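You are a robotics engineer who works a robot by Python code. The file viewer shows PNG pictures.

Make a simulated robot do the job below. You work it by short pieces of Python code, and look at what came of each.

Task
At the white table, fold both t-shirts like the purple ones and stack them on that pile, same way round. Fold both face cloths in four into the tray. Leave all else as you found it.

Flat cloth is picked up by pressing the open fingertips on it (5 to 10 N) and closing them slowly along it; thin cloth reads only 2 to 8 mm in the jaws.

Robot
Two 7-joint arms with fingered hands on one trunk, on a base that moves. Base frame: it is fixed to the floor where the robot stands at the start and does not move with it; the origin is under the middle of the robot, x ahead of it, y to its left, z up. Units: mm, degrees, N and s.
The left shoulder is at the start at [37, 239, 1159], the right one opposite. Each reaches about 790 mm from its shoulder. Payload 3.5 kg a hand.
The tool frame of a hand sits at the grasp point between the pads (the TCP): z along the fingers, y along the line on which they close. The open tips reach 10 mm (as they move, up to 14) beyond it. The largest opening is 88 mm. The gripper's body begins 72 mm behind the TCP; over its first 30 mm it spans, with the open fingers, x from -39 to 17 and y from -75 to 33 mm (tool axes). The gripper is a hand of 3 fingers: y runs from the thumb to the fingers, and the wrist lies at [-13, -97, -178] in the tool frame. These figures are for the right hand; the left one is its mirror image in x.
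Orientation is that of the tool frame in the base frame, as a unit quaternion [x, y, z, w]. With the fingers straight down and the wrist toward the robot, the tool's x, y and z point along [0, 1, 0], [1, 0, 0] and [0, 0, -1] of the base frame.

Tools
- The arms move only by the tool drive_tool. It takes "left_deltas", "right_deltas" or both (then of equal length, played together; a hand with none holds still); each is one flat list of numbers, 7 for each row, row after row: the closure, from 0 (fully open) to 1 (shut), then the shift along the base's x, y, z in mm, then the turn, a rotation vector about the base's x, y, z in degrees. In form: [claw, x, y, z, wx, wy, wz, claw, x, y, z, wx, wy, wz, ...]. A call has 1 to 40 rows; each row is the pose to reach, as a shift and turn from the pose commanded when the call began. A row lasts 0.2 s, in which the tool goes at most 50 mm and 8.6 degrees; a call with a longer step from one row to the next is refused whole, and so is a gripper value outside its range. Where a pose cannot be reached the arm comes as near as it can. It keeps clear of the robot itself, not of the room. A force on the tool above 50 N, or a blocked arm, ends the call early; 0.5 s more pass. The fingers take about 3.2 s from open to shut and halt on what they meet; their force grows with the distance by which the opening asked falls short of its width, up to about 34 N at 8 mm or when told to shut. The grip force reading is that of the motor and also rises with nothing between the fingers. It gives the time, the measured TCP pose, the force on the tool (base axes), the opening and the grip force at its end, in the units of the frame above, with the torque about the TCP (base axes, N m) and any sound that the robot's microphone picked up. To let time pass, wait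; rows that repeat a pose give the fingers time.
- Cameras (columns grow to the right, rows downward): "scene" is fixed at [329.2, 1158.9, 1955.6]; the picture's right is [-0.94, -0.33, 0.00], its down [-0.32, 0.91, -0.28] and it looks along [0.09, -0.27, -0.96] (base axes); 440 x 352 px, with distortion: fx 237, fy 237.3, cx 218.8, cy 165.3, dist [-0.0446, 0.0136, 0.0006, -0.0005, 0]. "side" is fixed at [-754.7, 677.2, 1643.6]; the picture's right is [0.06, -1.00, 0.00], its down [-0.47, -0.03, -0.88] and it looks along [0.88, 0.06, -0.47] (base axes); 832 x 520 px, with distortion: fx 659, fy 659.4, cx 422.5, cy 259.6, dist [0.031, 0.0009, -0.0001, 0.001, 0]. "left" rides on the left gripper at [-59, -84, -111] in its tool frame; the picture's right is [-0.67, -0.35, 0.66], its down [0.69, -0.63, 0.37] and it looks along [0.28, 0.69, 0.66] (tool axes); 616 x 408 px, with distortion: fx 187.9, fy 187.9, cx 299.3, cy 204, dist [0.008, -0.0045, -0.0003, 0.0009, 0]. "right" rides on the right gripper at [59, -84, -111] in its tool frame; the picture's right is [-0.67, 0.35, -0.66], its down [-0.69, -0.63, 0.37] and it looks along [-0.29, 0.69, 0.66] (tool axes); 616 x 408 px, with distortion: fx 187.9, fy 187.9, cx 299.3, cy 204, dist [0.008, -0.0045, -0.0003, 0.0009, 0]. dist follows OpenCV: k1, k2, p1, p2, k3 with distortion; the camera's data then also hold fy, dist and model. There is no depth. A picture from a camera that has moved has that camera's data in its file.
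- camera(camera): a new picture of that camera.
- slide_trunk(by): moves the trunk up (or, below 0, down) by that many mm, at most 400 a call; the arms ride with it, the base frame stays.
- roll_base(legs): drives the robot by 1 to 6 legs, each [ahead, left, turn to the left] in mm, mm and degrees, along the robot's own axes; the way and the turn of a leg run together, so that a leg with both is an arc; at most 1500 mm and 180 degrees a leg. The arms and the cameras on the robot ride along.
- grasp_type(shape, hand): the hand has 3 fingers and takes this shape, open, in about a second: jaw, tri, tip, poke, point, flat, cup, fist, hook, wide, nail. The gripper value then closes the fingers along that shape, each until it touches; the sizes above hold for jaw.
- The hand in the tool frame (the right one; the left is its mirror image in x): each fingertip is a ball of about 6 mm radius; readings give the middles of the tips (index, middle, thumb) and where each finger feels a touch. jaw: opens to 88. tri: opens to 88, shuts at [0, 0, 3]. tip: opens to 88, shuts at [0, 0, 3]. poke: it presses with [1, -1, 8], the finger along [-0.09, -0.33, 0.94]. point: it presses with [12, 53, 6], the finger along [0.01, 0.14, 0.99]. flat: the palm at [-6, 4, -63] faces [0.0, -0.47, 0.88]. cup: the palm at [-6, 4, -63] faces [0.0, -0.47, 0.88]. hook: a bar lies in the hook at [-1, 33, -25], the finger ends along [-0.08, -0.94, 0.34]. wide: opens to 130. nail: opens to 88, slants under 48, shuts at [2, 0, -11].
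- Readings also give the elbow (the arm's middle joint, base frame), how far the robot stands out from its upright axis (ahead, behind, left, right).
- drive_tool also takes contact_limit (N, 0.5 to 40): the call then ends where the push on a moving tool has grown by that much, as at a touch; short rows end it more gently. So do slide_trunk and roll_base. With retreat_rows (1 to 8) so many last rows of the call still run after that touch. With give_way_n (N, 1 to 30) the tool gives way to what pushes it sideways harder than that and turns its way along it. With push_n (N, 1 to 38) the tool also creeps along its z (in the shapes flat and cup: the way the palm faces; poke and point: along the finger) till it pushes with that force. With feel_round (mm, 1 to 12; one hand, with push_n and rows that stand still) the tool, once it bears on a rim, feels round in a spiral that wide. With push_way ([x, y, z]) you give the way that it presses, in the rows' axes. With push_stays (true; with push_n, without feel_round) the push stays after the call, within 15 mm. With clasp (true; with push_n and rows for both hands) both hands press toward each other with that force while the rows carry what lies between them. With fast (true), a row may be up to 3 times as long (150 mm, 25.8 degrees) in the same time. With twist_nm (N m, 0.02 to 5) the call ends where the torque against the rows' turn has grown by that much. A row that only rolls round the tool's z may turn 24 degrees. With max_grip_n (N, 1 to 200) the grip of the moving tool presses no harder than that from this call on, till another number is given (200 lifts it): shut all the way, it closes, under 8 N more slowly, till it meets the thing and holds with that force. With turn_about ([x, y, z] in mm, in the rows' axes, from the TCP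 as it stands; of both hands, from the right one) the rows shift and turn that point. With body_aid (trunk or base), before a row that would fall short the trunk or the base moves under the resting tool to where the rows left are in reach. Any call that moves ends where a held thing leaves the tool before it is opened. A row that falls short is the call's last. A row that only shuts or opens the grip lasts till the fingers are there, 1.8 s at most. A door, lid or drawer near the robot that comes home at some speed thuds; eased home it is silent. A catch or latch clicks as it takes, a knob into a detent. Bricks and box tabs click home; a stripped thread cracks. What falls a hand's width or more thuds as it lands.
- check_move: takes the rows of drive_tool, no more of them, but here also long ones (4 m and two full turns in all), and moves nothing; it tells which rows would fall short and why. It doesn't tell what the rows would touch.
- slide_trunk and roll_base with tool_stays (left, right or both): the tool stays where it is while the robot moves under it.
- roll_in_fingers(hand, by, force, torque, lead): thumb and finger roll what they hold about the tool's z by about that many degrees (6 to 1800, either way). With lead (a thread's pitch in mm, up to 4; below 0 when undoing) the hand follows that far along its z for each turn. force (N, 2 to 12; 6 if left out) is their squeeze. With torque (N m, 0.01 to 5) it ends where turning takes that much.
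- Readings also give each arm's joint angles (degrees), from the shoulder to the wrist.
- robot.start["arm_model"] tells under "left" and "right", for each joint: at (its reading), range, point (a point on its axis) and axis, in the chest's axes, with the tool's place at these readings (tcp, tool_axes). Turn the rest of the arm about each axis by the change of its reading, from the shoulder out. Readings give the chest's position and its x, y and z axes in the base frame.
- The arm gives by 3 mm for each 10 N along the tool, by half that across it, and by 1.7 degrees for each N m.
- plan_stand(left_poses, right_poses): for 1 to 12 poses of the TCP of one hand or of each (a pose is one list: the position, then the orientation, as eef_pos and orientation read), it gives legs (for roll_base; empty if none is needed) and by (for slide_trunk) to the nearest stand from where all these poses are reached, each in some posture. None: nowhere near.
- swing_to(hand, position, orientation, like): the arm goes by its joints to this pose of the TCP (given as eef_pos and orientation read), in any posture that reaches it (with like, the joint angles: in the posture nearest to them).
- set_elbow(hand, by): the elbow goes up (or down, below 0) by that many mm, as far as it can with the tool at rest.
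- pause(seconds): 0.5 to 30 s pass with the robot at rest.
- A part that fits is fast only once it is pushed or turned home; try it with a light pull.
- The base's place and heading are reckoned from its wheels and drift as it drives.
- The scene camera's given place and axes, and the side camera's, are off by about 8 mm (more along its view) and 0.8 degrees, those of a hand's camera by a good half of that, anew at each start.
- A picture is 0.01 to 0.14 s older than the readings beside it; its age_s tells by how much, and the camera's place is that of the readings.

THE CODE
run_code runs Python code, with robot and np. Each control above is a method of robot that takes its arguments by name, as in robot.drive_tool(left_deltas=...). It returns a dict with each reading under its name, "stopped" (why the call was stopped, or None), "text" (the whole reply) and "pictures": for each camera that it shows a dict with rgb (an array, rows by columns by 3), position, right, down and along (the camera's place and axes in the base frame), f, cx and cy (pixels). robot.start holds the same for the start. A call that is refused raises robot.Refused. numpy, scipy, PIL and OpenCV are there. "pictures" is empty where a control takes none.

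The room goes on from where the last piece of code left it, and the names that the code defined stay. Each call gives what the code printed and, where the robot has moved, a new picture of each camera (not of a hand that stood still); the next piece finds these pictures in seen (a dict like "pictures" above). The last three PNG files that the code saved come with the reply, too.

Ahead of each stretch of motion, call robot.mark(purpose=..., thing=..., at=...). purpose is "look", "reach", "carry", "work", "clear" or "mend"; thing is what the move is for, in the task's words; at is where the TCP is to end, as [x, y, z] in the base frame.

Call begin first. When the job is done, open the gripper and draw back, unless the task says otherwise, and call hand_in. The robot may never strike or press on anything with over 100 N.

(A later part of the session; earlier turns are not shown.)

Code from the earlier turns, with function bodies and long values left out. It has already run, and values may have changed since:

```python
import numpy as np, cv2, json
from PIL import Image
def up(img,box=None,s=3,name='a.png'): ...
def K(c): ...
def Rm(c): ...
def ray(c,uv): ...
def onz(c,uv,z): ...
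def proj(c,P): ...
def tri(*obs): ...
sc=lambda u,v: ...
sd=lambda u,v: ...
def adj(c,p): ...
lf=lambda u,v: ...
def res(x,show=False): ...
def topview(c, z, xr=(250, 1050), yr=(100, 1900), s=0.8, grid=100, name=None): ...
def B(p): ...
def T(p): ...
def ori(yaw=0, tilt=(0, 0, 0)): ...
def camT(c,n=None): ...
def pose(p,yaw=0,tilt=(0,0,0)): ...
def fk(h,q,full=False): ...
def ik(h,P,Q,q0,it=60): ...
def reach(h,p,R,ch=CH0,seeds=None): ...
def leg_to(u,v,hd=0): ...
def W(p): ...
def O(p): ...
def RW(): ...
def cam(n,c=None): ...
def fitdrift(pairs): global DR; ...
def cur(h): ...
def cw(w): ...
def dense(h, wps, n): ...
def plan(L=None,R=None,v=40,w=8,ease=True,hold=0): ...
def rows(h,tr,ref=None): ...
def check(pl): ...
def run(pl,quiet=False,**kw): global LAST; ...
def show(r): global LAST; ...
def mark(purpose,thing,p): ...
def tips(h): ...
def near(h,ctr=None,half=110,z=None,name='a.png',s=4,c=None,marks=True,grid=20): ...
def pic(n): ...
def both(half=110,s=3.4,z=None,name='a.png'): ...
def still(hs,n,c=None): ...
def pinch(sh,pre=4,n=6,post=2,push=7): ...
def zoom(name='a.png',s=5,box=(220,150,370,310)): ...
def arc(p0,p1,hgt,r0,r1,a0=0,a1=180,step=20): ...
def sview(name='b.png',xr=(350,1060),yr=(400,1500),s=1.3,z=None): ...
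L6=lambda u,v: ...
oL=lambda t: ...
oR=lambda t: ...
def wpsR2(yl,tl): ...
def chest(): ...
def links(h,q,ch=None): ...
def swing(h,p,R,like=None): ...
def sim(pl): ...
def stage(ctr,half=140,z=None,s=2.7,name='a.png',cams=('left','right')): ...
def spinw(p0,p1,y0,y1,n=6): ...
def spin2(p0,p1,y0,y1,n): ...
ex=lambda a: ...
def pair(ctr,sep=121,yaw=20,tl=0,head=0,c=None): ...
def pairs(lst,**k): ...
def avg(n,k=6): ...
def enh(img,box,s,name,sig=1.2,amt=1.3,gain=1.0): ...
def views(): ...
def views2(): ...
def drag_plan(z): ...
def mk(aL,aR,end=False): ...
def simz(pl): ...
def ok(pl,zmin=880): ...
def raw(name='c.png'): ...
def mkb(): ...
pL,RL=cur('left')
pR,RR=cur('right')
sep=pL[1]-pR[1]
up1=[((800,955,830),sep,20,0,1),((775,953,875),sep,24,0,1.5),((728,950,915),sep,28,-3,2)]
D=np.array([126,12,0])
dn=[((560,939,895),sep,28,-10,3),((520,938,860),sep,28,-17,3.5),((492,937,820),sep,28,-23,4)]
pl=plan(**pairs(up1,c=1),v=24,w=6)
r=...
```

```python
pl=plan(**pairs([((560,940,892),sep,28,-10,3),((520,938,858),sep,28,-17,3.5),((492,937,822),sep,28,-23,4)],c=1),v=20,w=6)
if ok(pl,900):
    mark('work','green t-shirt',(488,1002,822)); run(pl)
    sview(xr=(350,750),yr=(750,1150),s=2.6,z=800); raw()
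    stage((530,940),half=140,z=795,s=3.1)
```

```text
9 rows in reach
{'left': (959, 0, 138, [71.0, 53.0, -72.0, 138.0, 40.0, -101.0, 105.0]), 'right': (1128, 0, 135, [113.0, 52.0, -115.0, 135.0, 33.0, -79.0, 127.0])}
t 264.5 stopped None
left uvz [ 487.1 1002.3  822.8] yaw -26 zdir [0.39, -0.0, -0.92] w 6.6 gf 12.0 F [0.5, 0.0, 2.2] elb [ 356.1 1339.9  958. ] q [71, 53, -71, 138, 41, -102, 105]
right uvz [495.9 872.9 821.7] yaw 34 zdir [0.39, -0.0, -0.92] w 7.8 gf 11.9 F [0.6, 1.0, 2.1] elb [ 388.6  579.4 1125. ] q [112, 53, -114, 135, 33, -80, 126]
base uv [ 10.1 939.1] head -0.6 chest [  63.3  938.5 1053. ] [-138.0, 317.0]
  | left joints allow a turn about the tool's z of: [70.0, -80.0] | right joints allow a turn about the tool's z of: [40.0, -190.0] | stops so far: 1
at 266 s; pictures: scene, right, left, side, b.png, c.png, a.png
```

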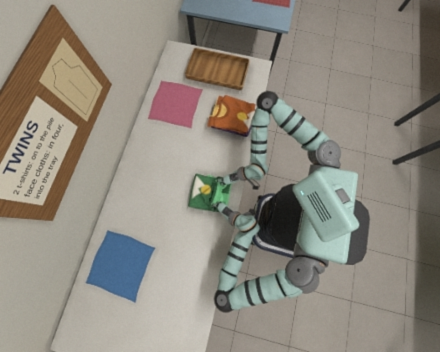

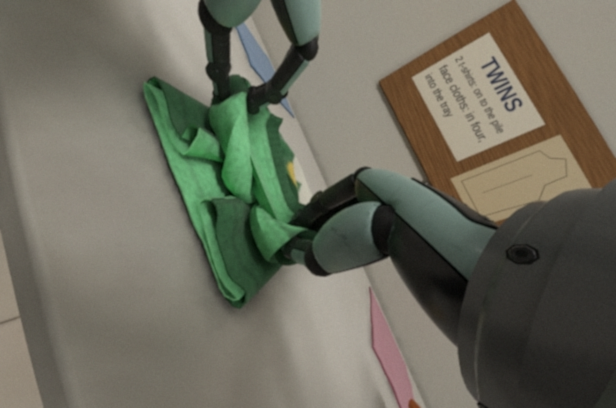

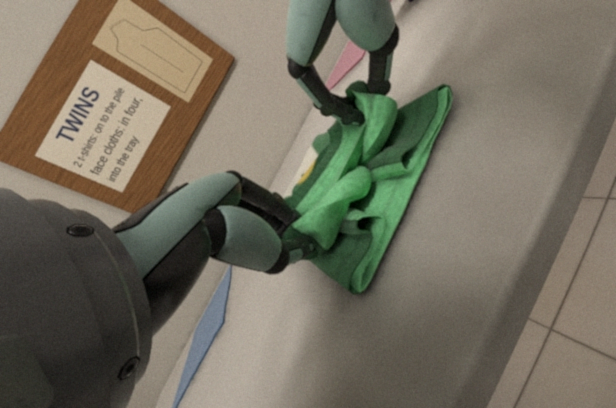

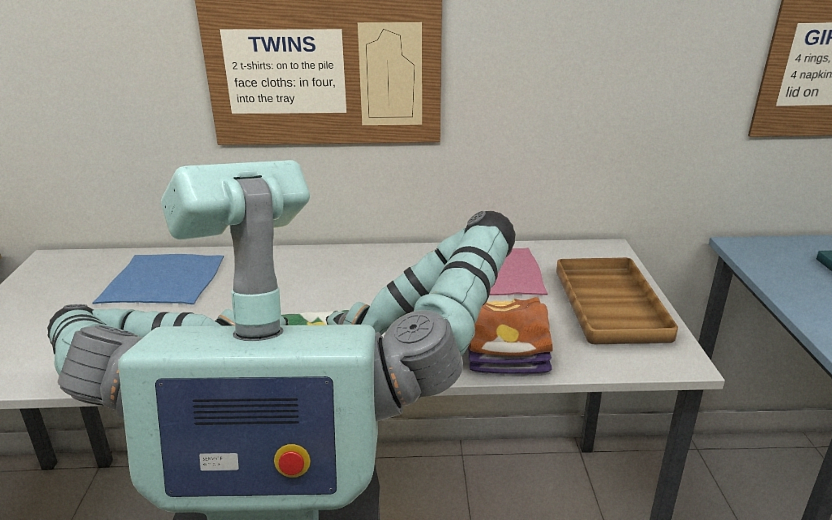

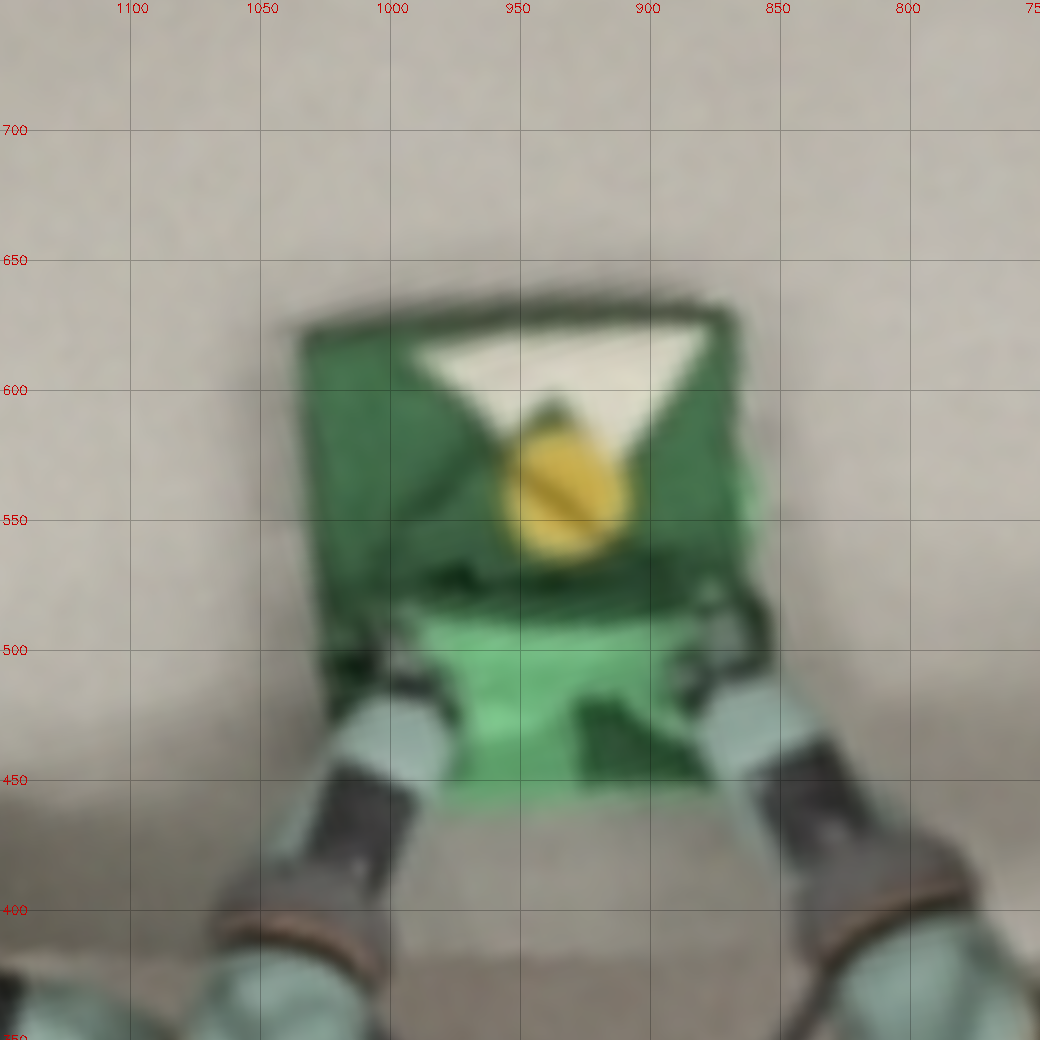

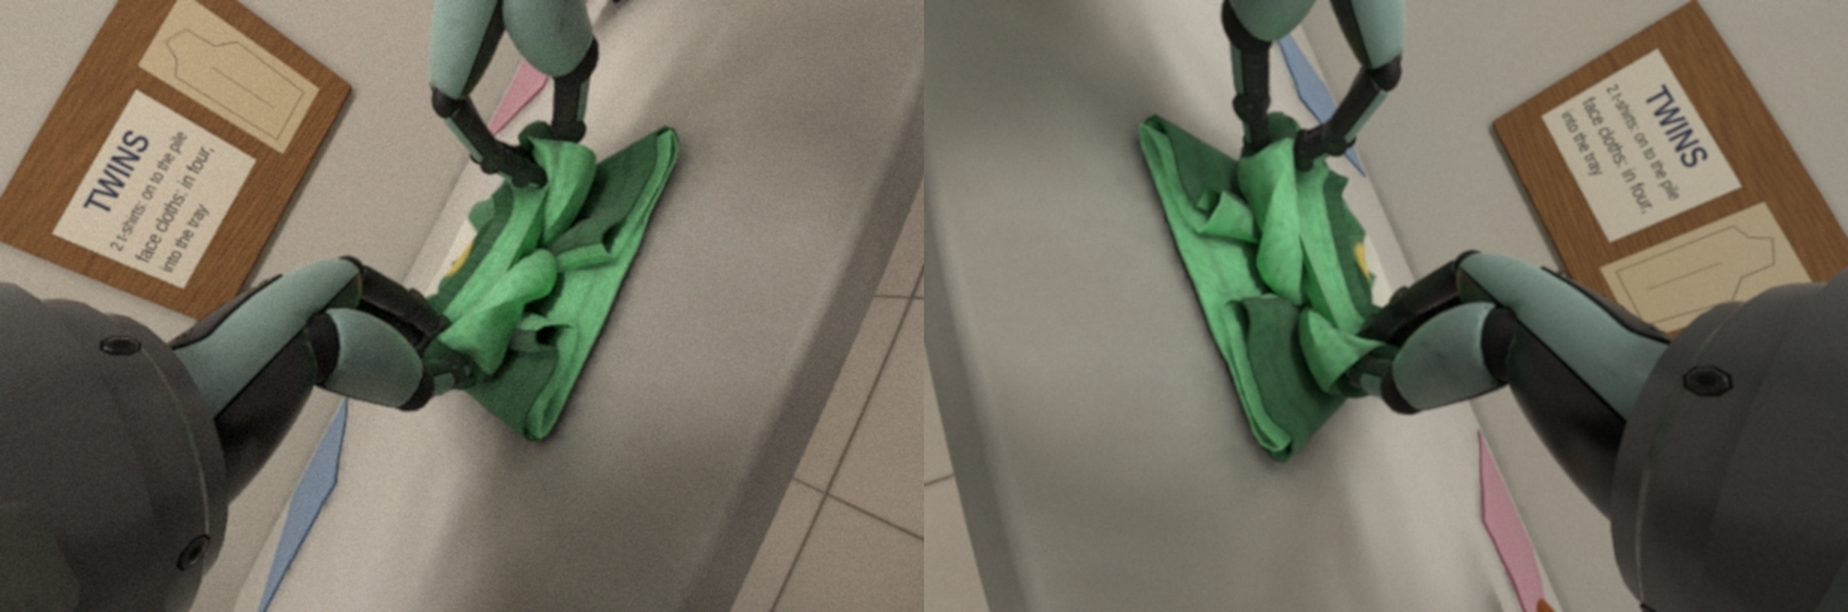

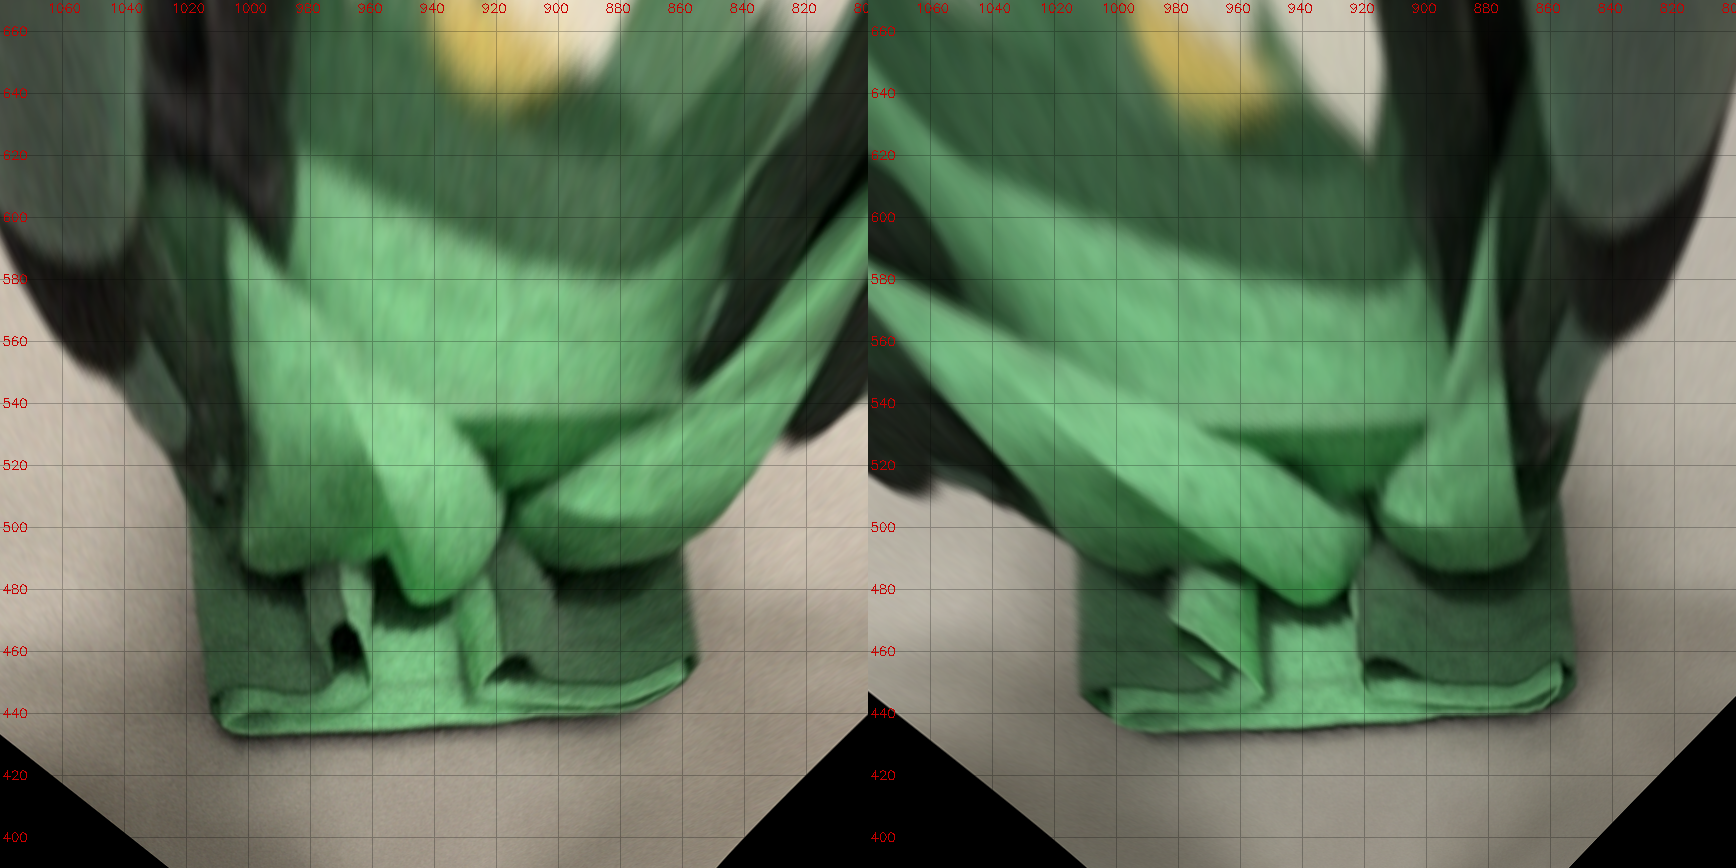

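```python
w=[pair((489,937,820),sep,28,-22,4,cw(15)),pair((476,936,816),sep,28,-15,4,cw(24)),pair((448,934,812),sep,28,-4,4,cw(24))]
pl=plan(L=[a for a,b in w],R=[b for a,b in w],v=7,w=4,ease=False)
if ok(pl,900):
    mark('work','green t-shirt',w[-1][0][0]); run(pl)
    sview(xr=(350,750),yr=(750,1150),s=2.6,z=805); raw()
    stage((510,940),half=140,z=805,s=3.1)
```

```text
7 rows in reach
{'left': (959, 0, 138, [74.0, 53.0, -68.0, 138.0, 65.0, -101.0, 107.0]), 'right': (1126, 0, 135, [118.0, 55.0, -115.0, 135.0, 48.0, -62.0, 117.0])}
t 267.6 stopped None
left uvz [443.2 998.5 811.8] yaw -24 zdir [0.07, 0.01, -1.0] w 25.3 gf 0.2 F [1.1, 1.7, 1.2] elb [ 365.6 1334.8  973. ] q [74, 52, -67, 138, 65, -104, 108]
right uvz [452.  869.8 812.2] yaw 32 zdir [0.07, 0.01, -1.0] w 22.6 gf 0.0 F [0.5, 2.0, 0.4] elb [ 377.9  574.5 1155. ] q [118, 56, -115, 136, 47, -62, 118]
base uv [ 10.1 939.1] head -0.6 chest [  63.2  938.5 1053.2] [-138.0, 317.0]
  | left joints allow a turn about the tool's z of: [310.0, -30.0] | right joints allow a turn about the tool's z of: [40.0, -200.0] | stops so far: 1
at 268 s; pictures: scene, right, left, side, b.png, c.png, a.png
```

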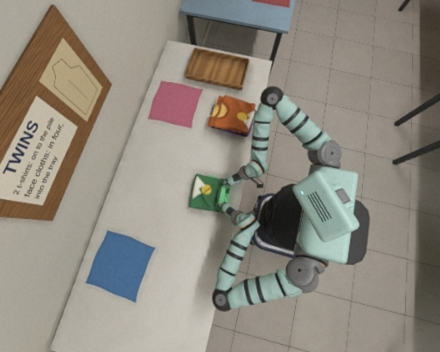

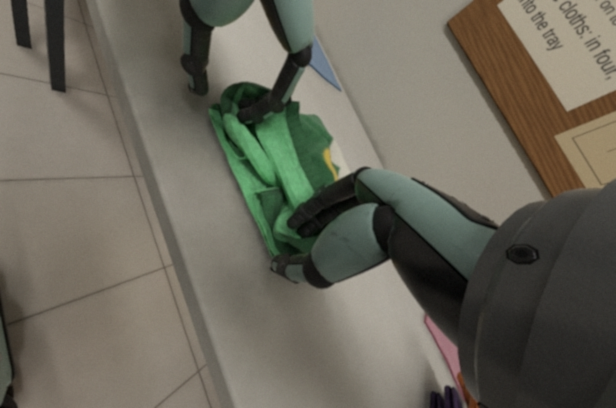

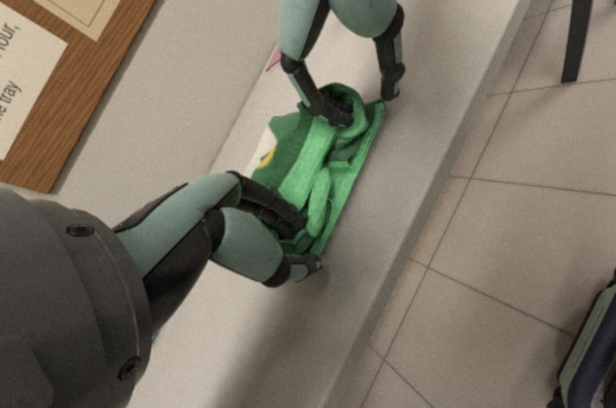

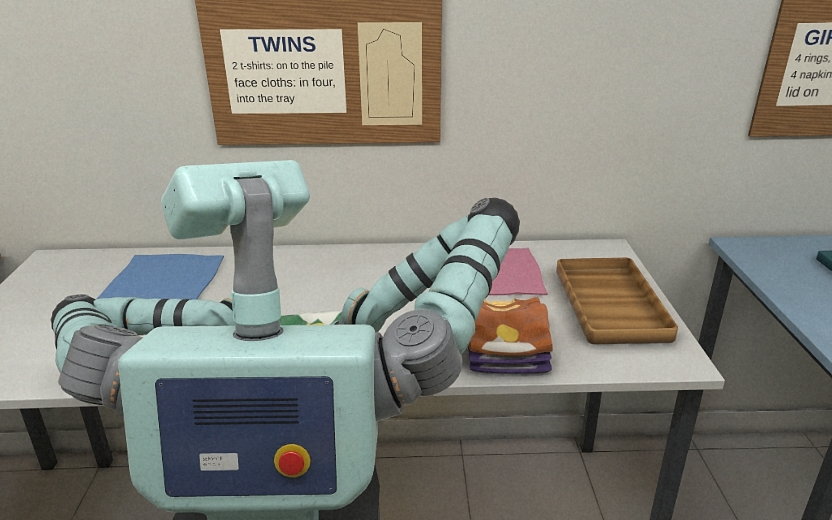

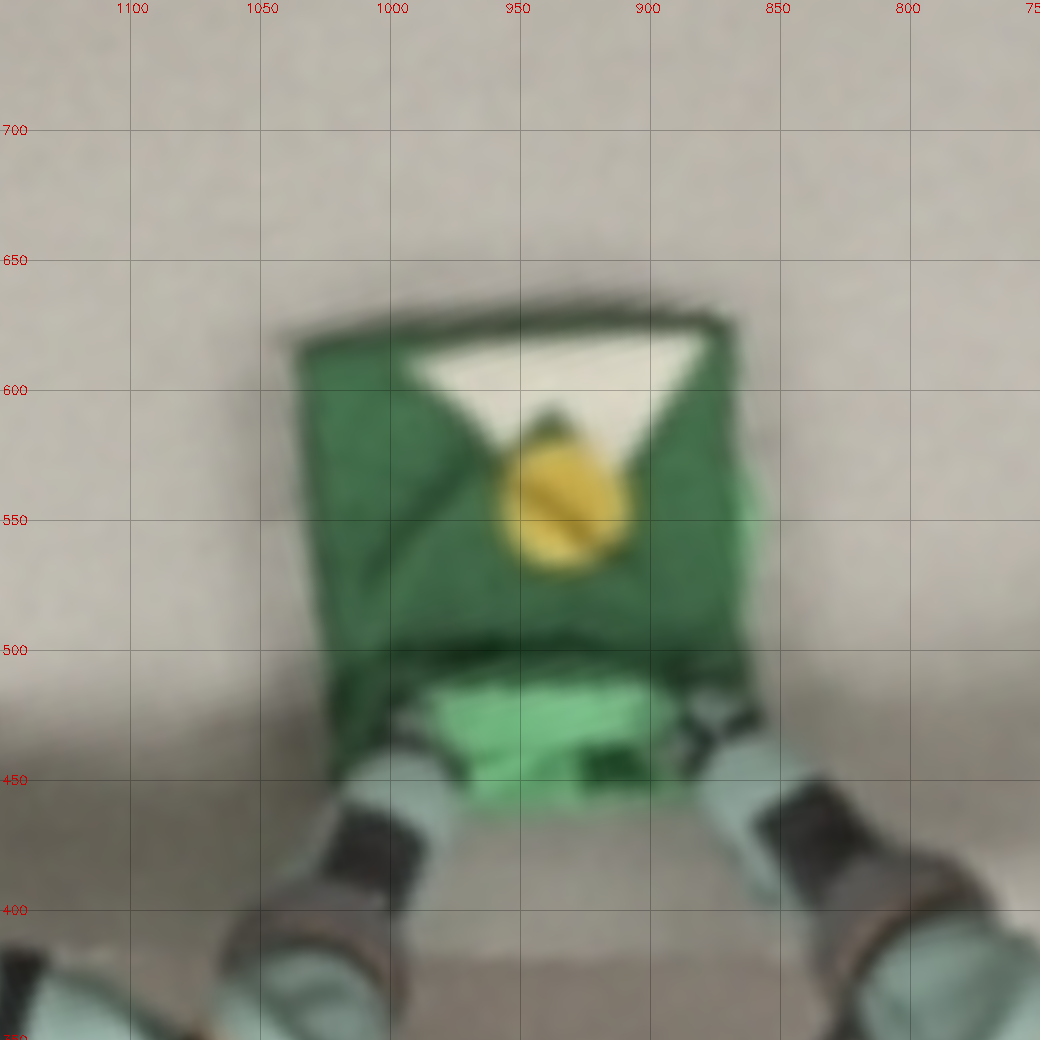

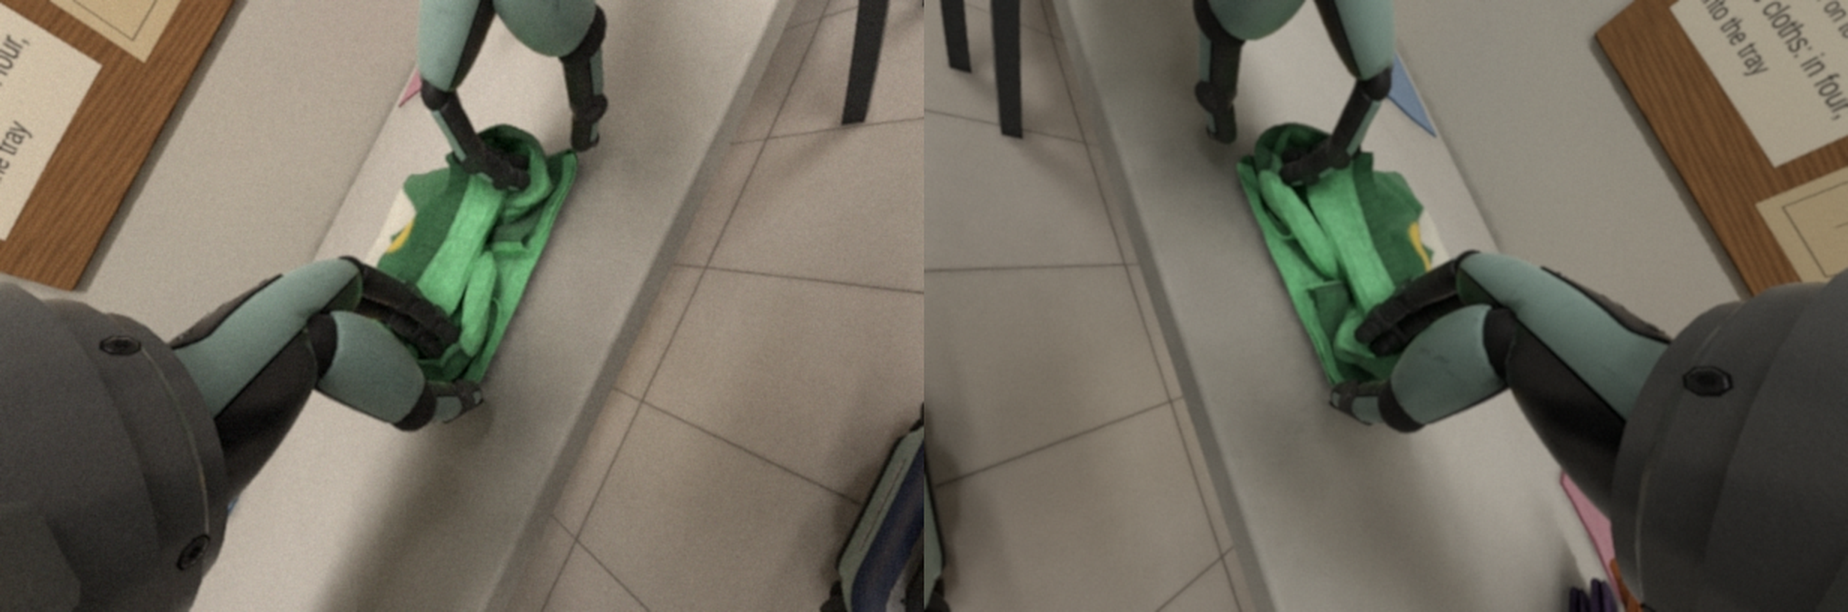

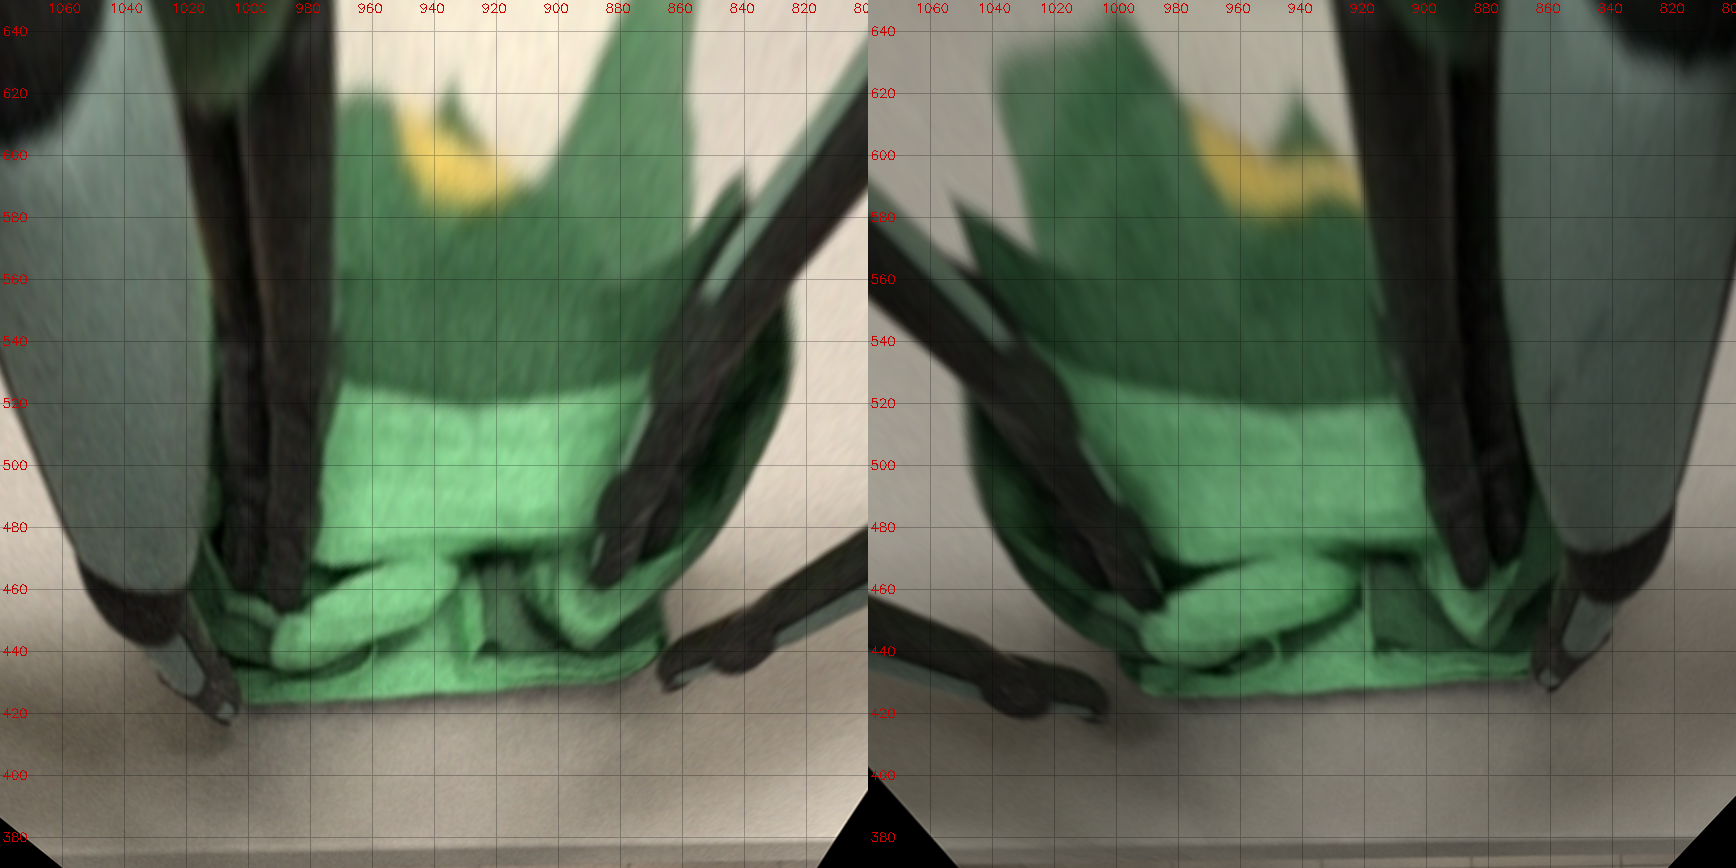

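```python
w=[pair((432,933,811),sep,28,2,4,cw(24)),pair((414,932,810),sep,28,9,4,cw(24)),pair((408,932,835),sep,28,11,4,cw(24))]
pl=plan(L=[a for a,b in w],R=[b for a,b in w],v=7,w=4,ease=False)
if ok(pl,900):
    mark('work','green t-shirt',w[-1][0][0]); run(pl)
    sview(xr=(350,750),yr=(750,1150),s=2.6,z=805); raw()
    stage((500,940),half=140,z=805,s=3.1)
```

```text
9 rows in reach
{'left': (975, 0, 138, [80.0, 55.0, -64.0, 138.0, 88.0, -101.0, 109.0]), 'right': (1157, 0, 136, [129.0, 58.0, -118.0, 136.0, 69.0, -46.0, 102.0])}
t 270.0 stopped None
left uvz [403.8 996.3 835.5] yaw -24 zdir [-0.19, -0.01, -0.98] w 25.3 gf 0.0 F [-0.1, 2.1, 1.8] elb [ 373.6 1333.9 1010. ] q [80, 54, -64, 138, 87, -101, 110]
right uvz [412.8 867.4 835.6] yaw 33 zdir [-0.19, -0.0, -0.98] w 22.8 gf 0.0 F [0.8, 3.3, -2.2] elb [ 358.2  577.8 1203. ] q [128, 58, -119, 136, 68, -46, 102]
base uv [ 10.1 939.1] head -0.6 chest [  61.5  938.5 1056.9] [-138.0, 317.0]
  | left joints allow a turn about the tool's z of: [130.0, -100.0] | right joints allow a turn about the tool's z of: [110.0, -20.0] | stops so far: 1
at 270 s; pictures: scene, right, left, side, b.png, c.png, a.png
```

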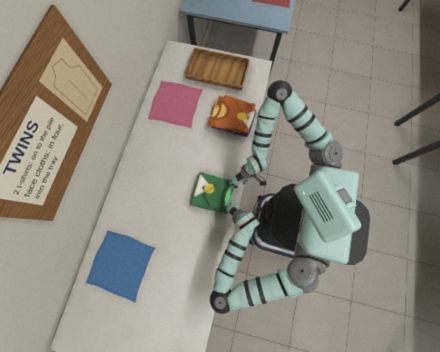

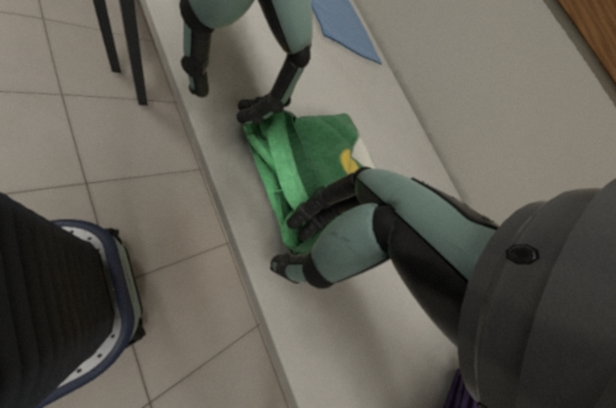

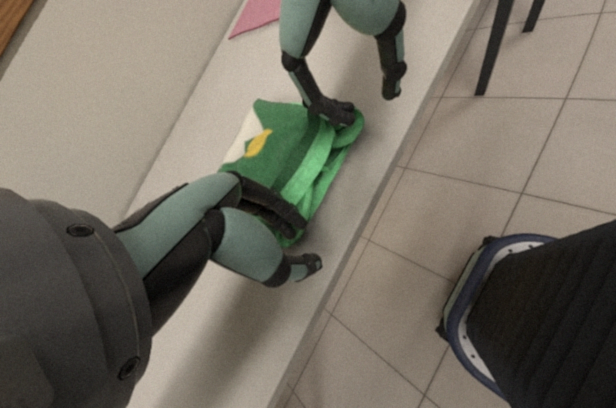

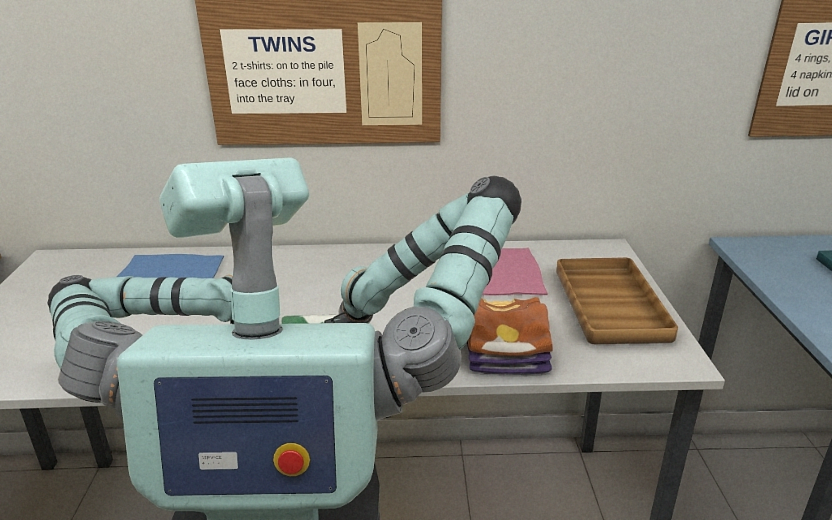

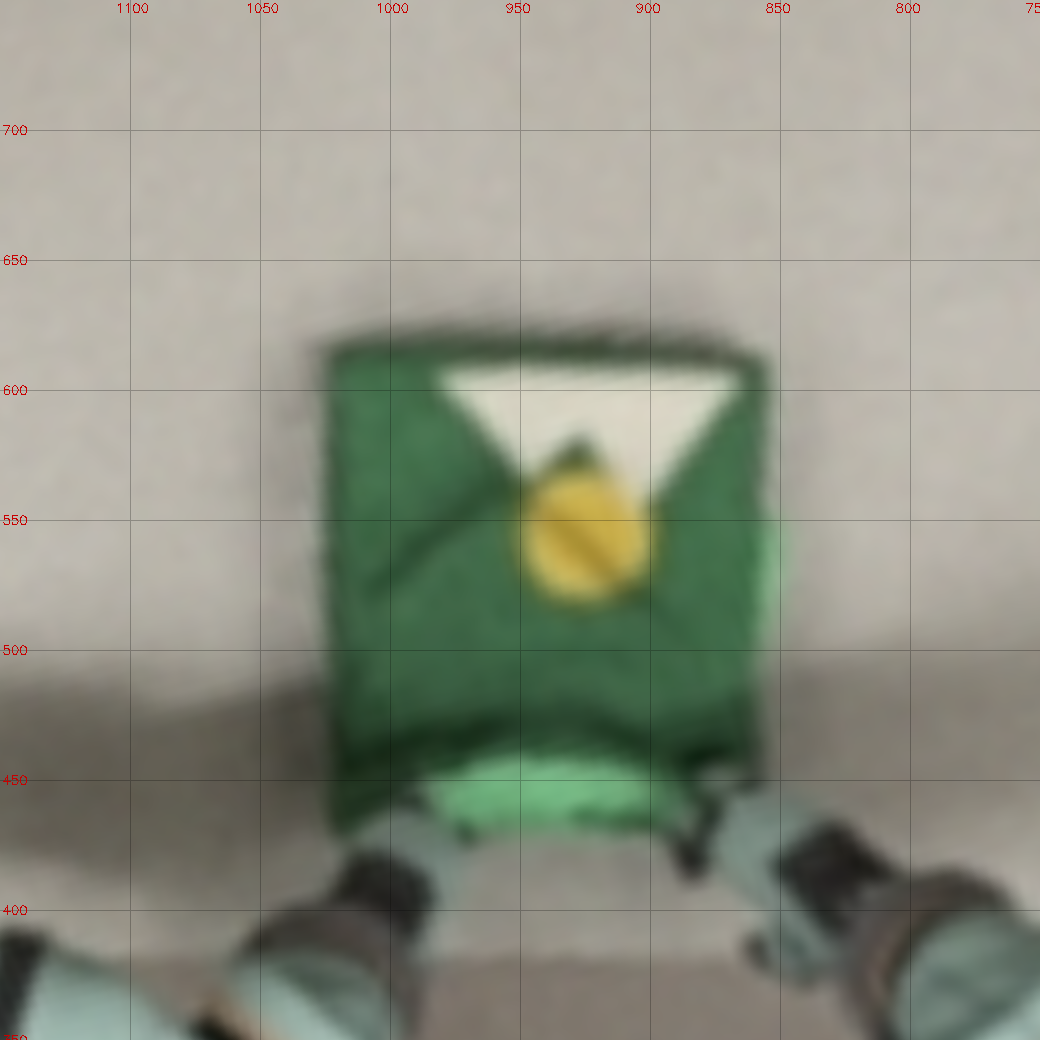

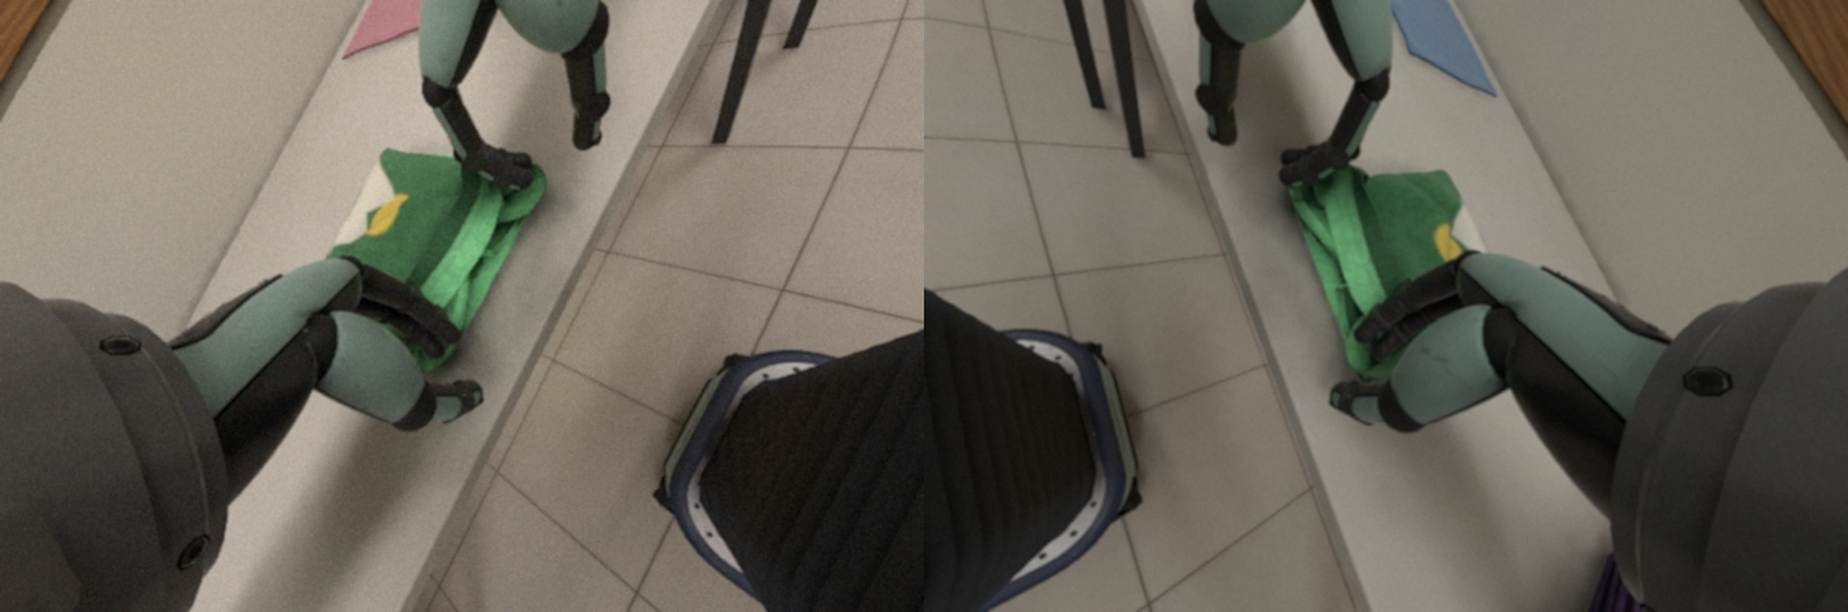

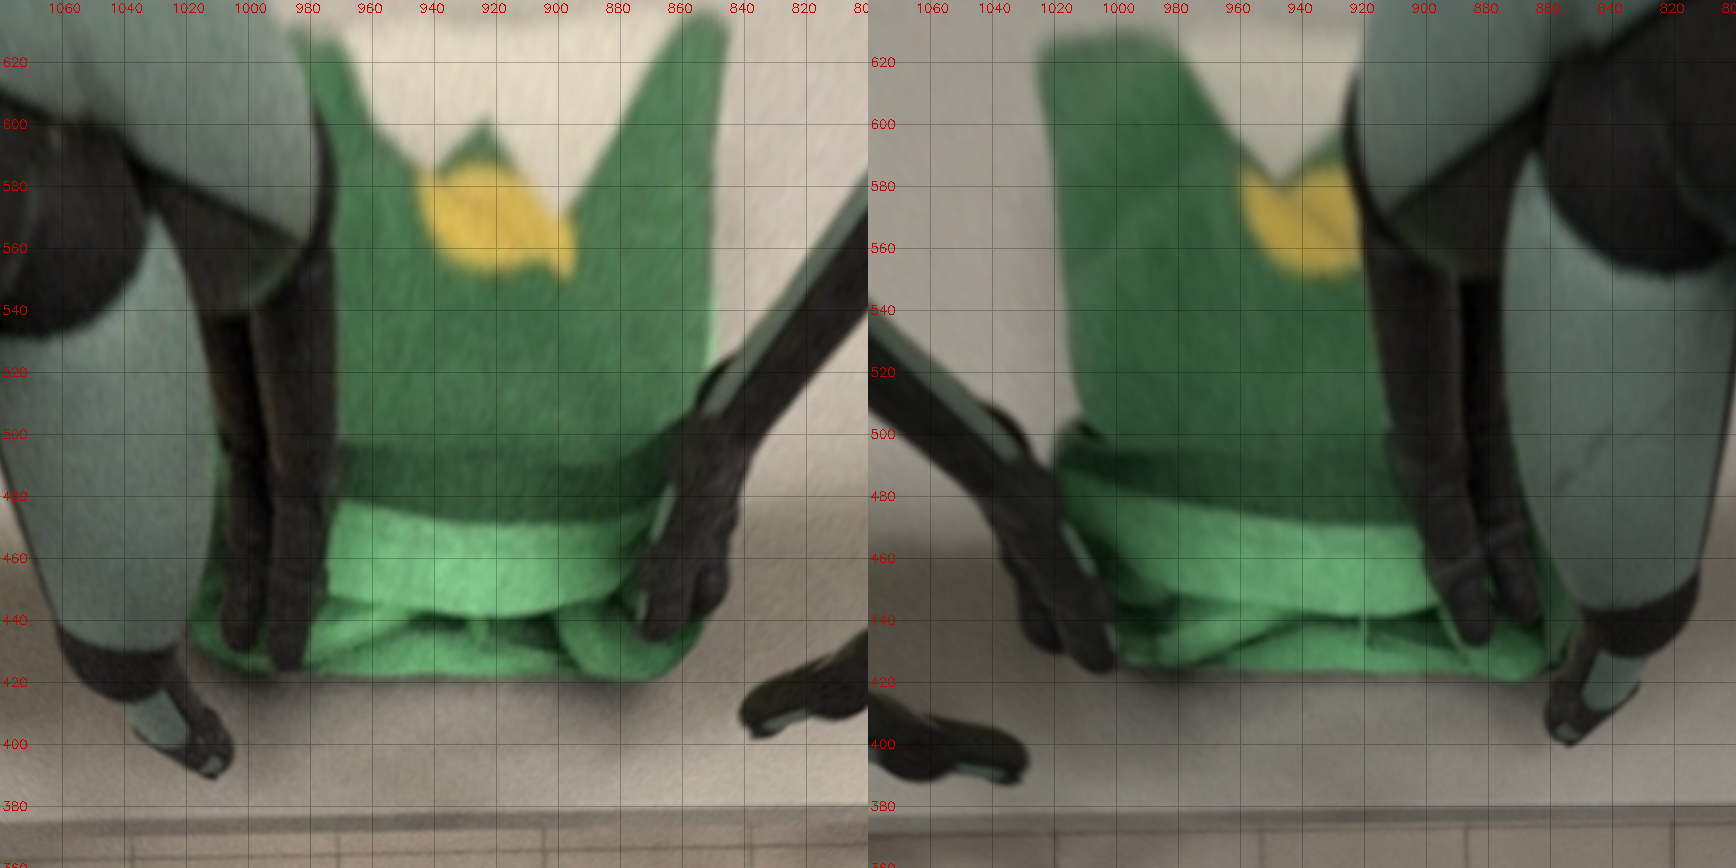

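```python
cL=avg('left',4); cR=avg('right',4); print(cL['position'] if 'position' in cL else cL.keys())
ims=[]
for z in (805,815,825):
    a=topview(cL,z,xr=(400,590),yr=(830,1040),s=3,grid=20); b=topview(cR,z,xr=(400,590),yr=(830,1040),s=3,grid=20)
    ims.append(np.vstack([a,b]))
Image.fromarray(np.clip(np.hstack(ims)*1.4,0,255).astype(np.uint8)).save('a.png')
a=enh(cL['rgb'],(220,80,390,270),5,None,amt=.5,gain=1.4); b=enh(cR['rgb'],(215,85,385,275),5,None,amt=.5,gain=1.5)
Image.fromarray(np.hstack([a,b])).save('c.png')
```

```text
[320.6 976.  963.9]
at 270 s; pictures: a.png, c.png
```

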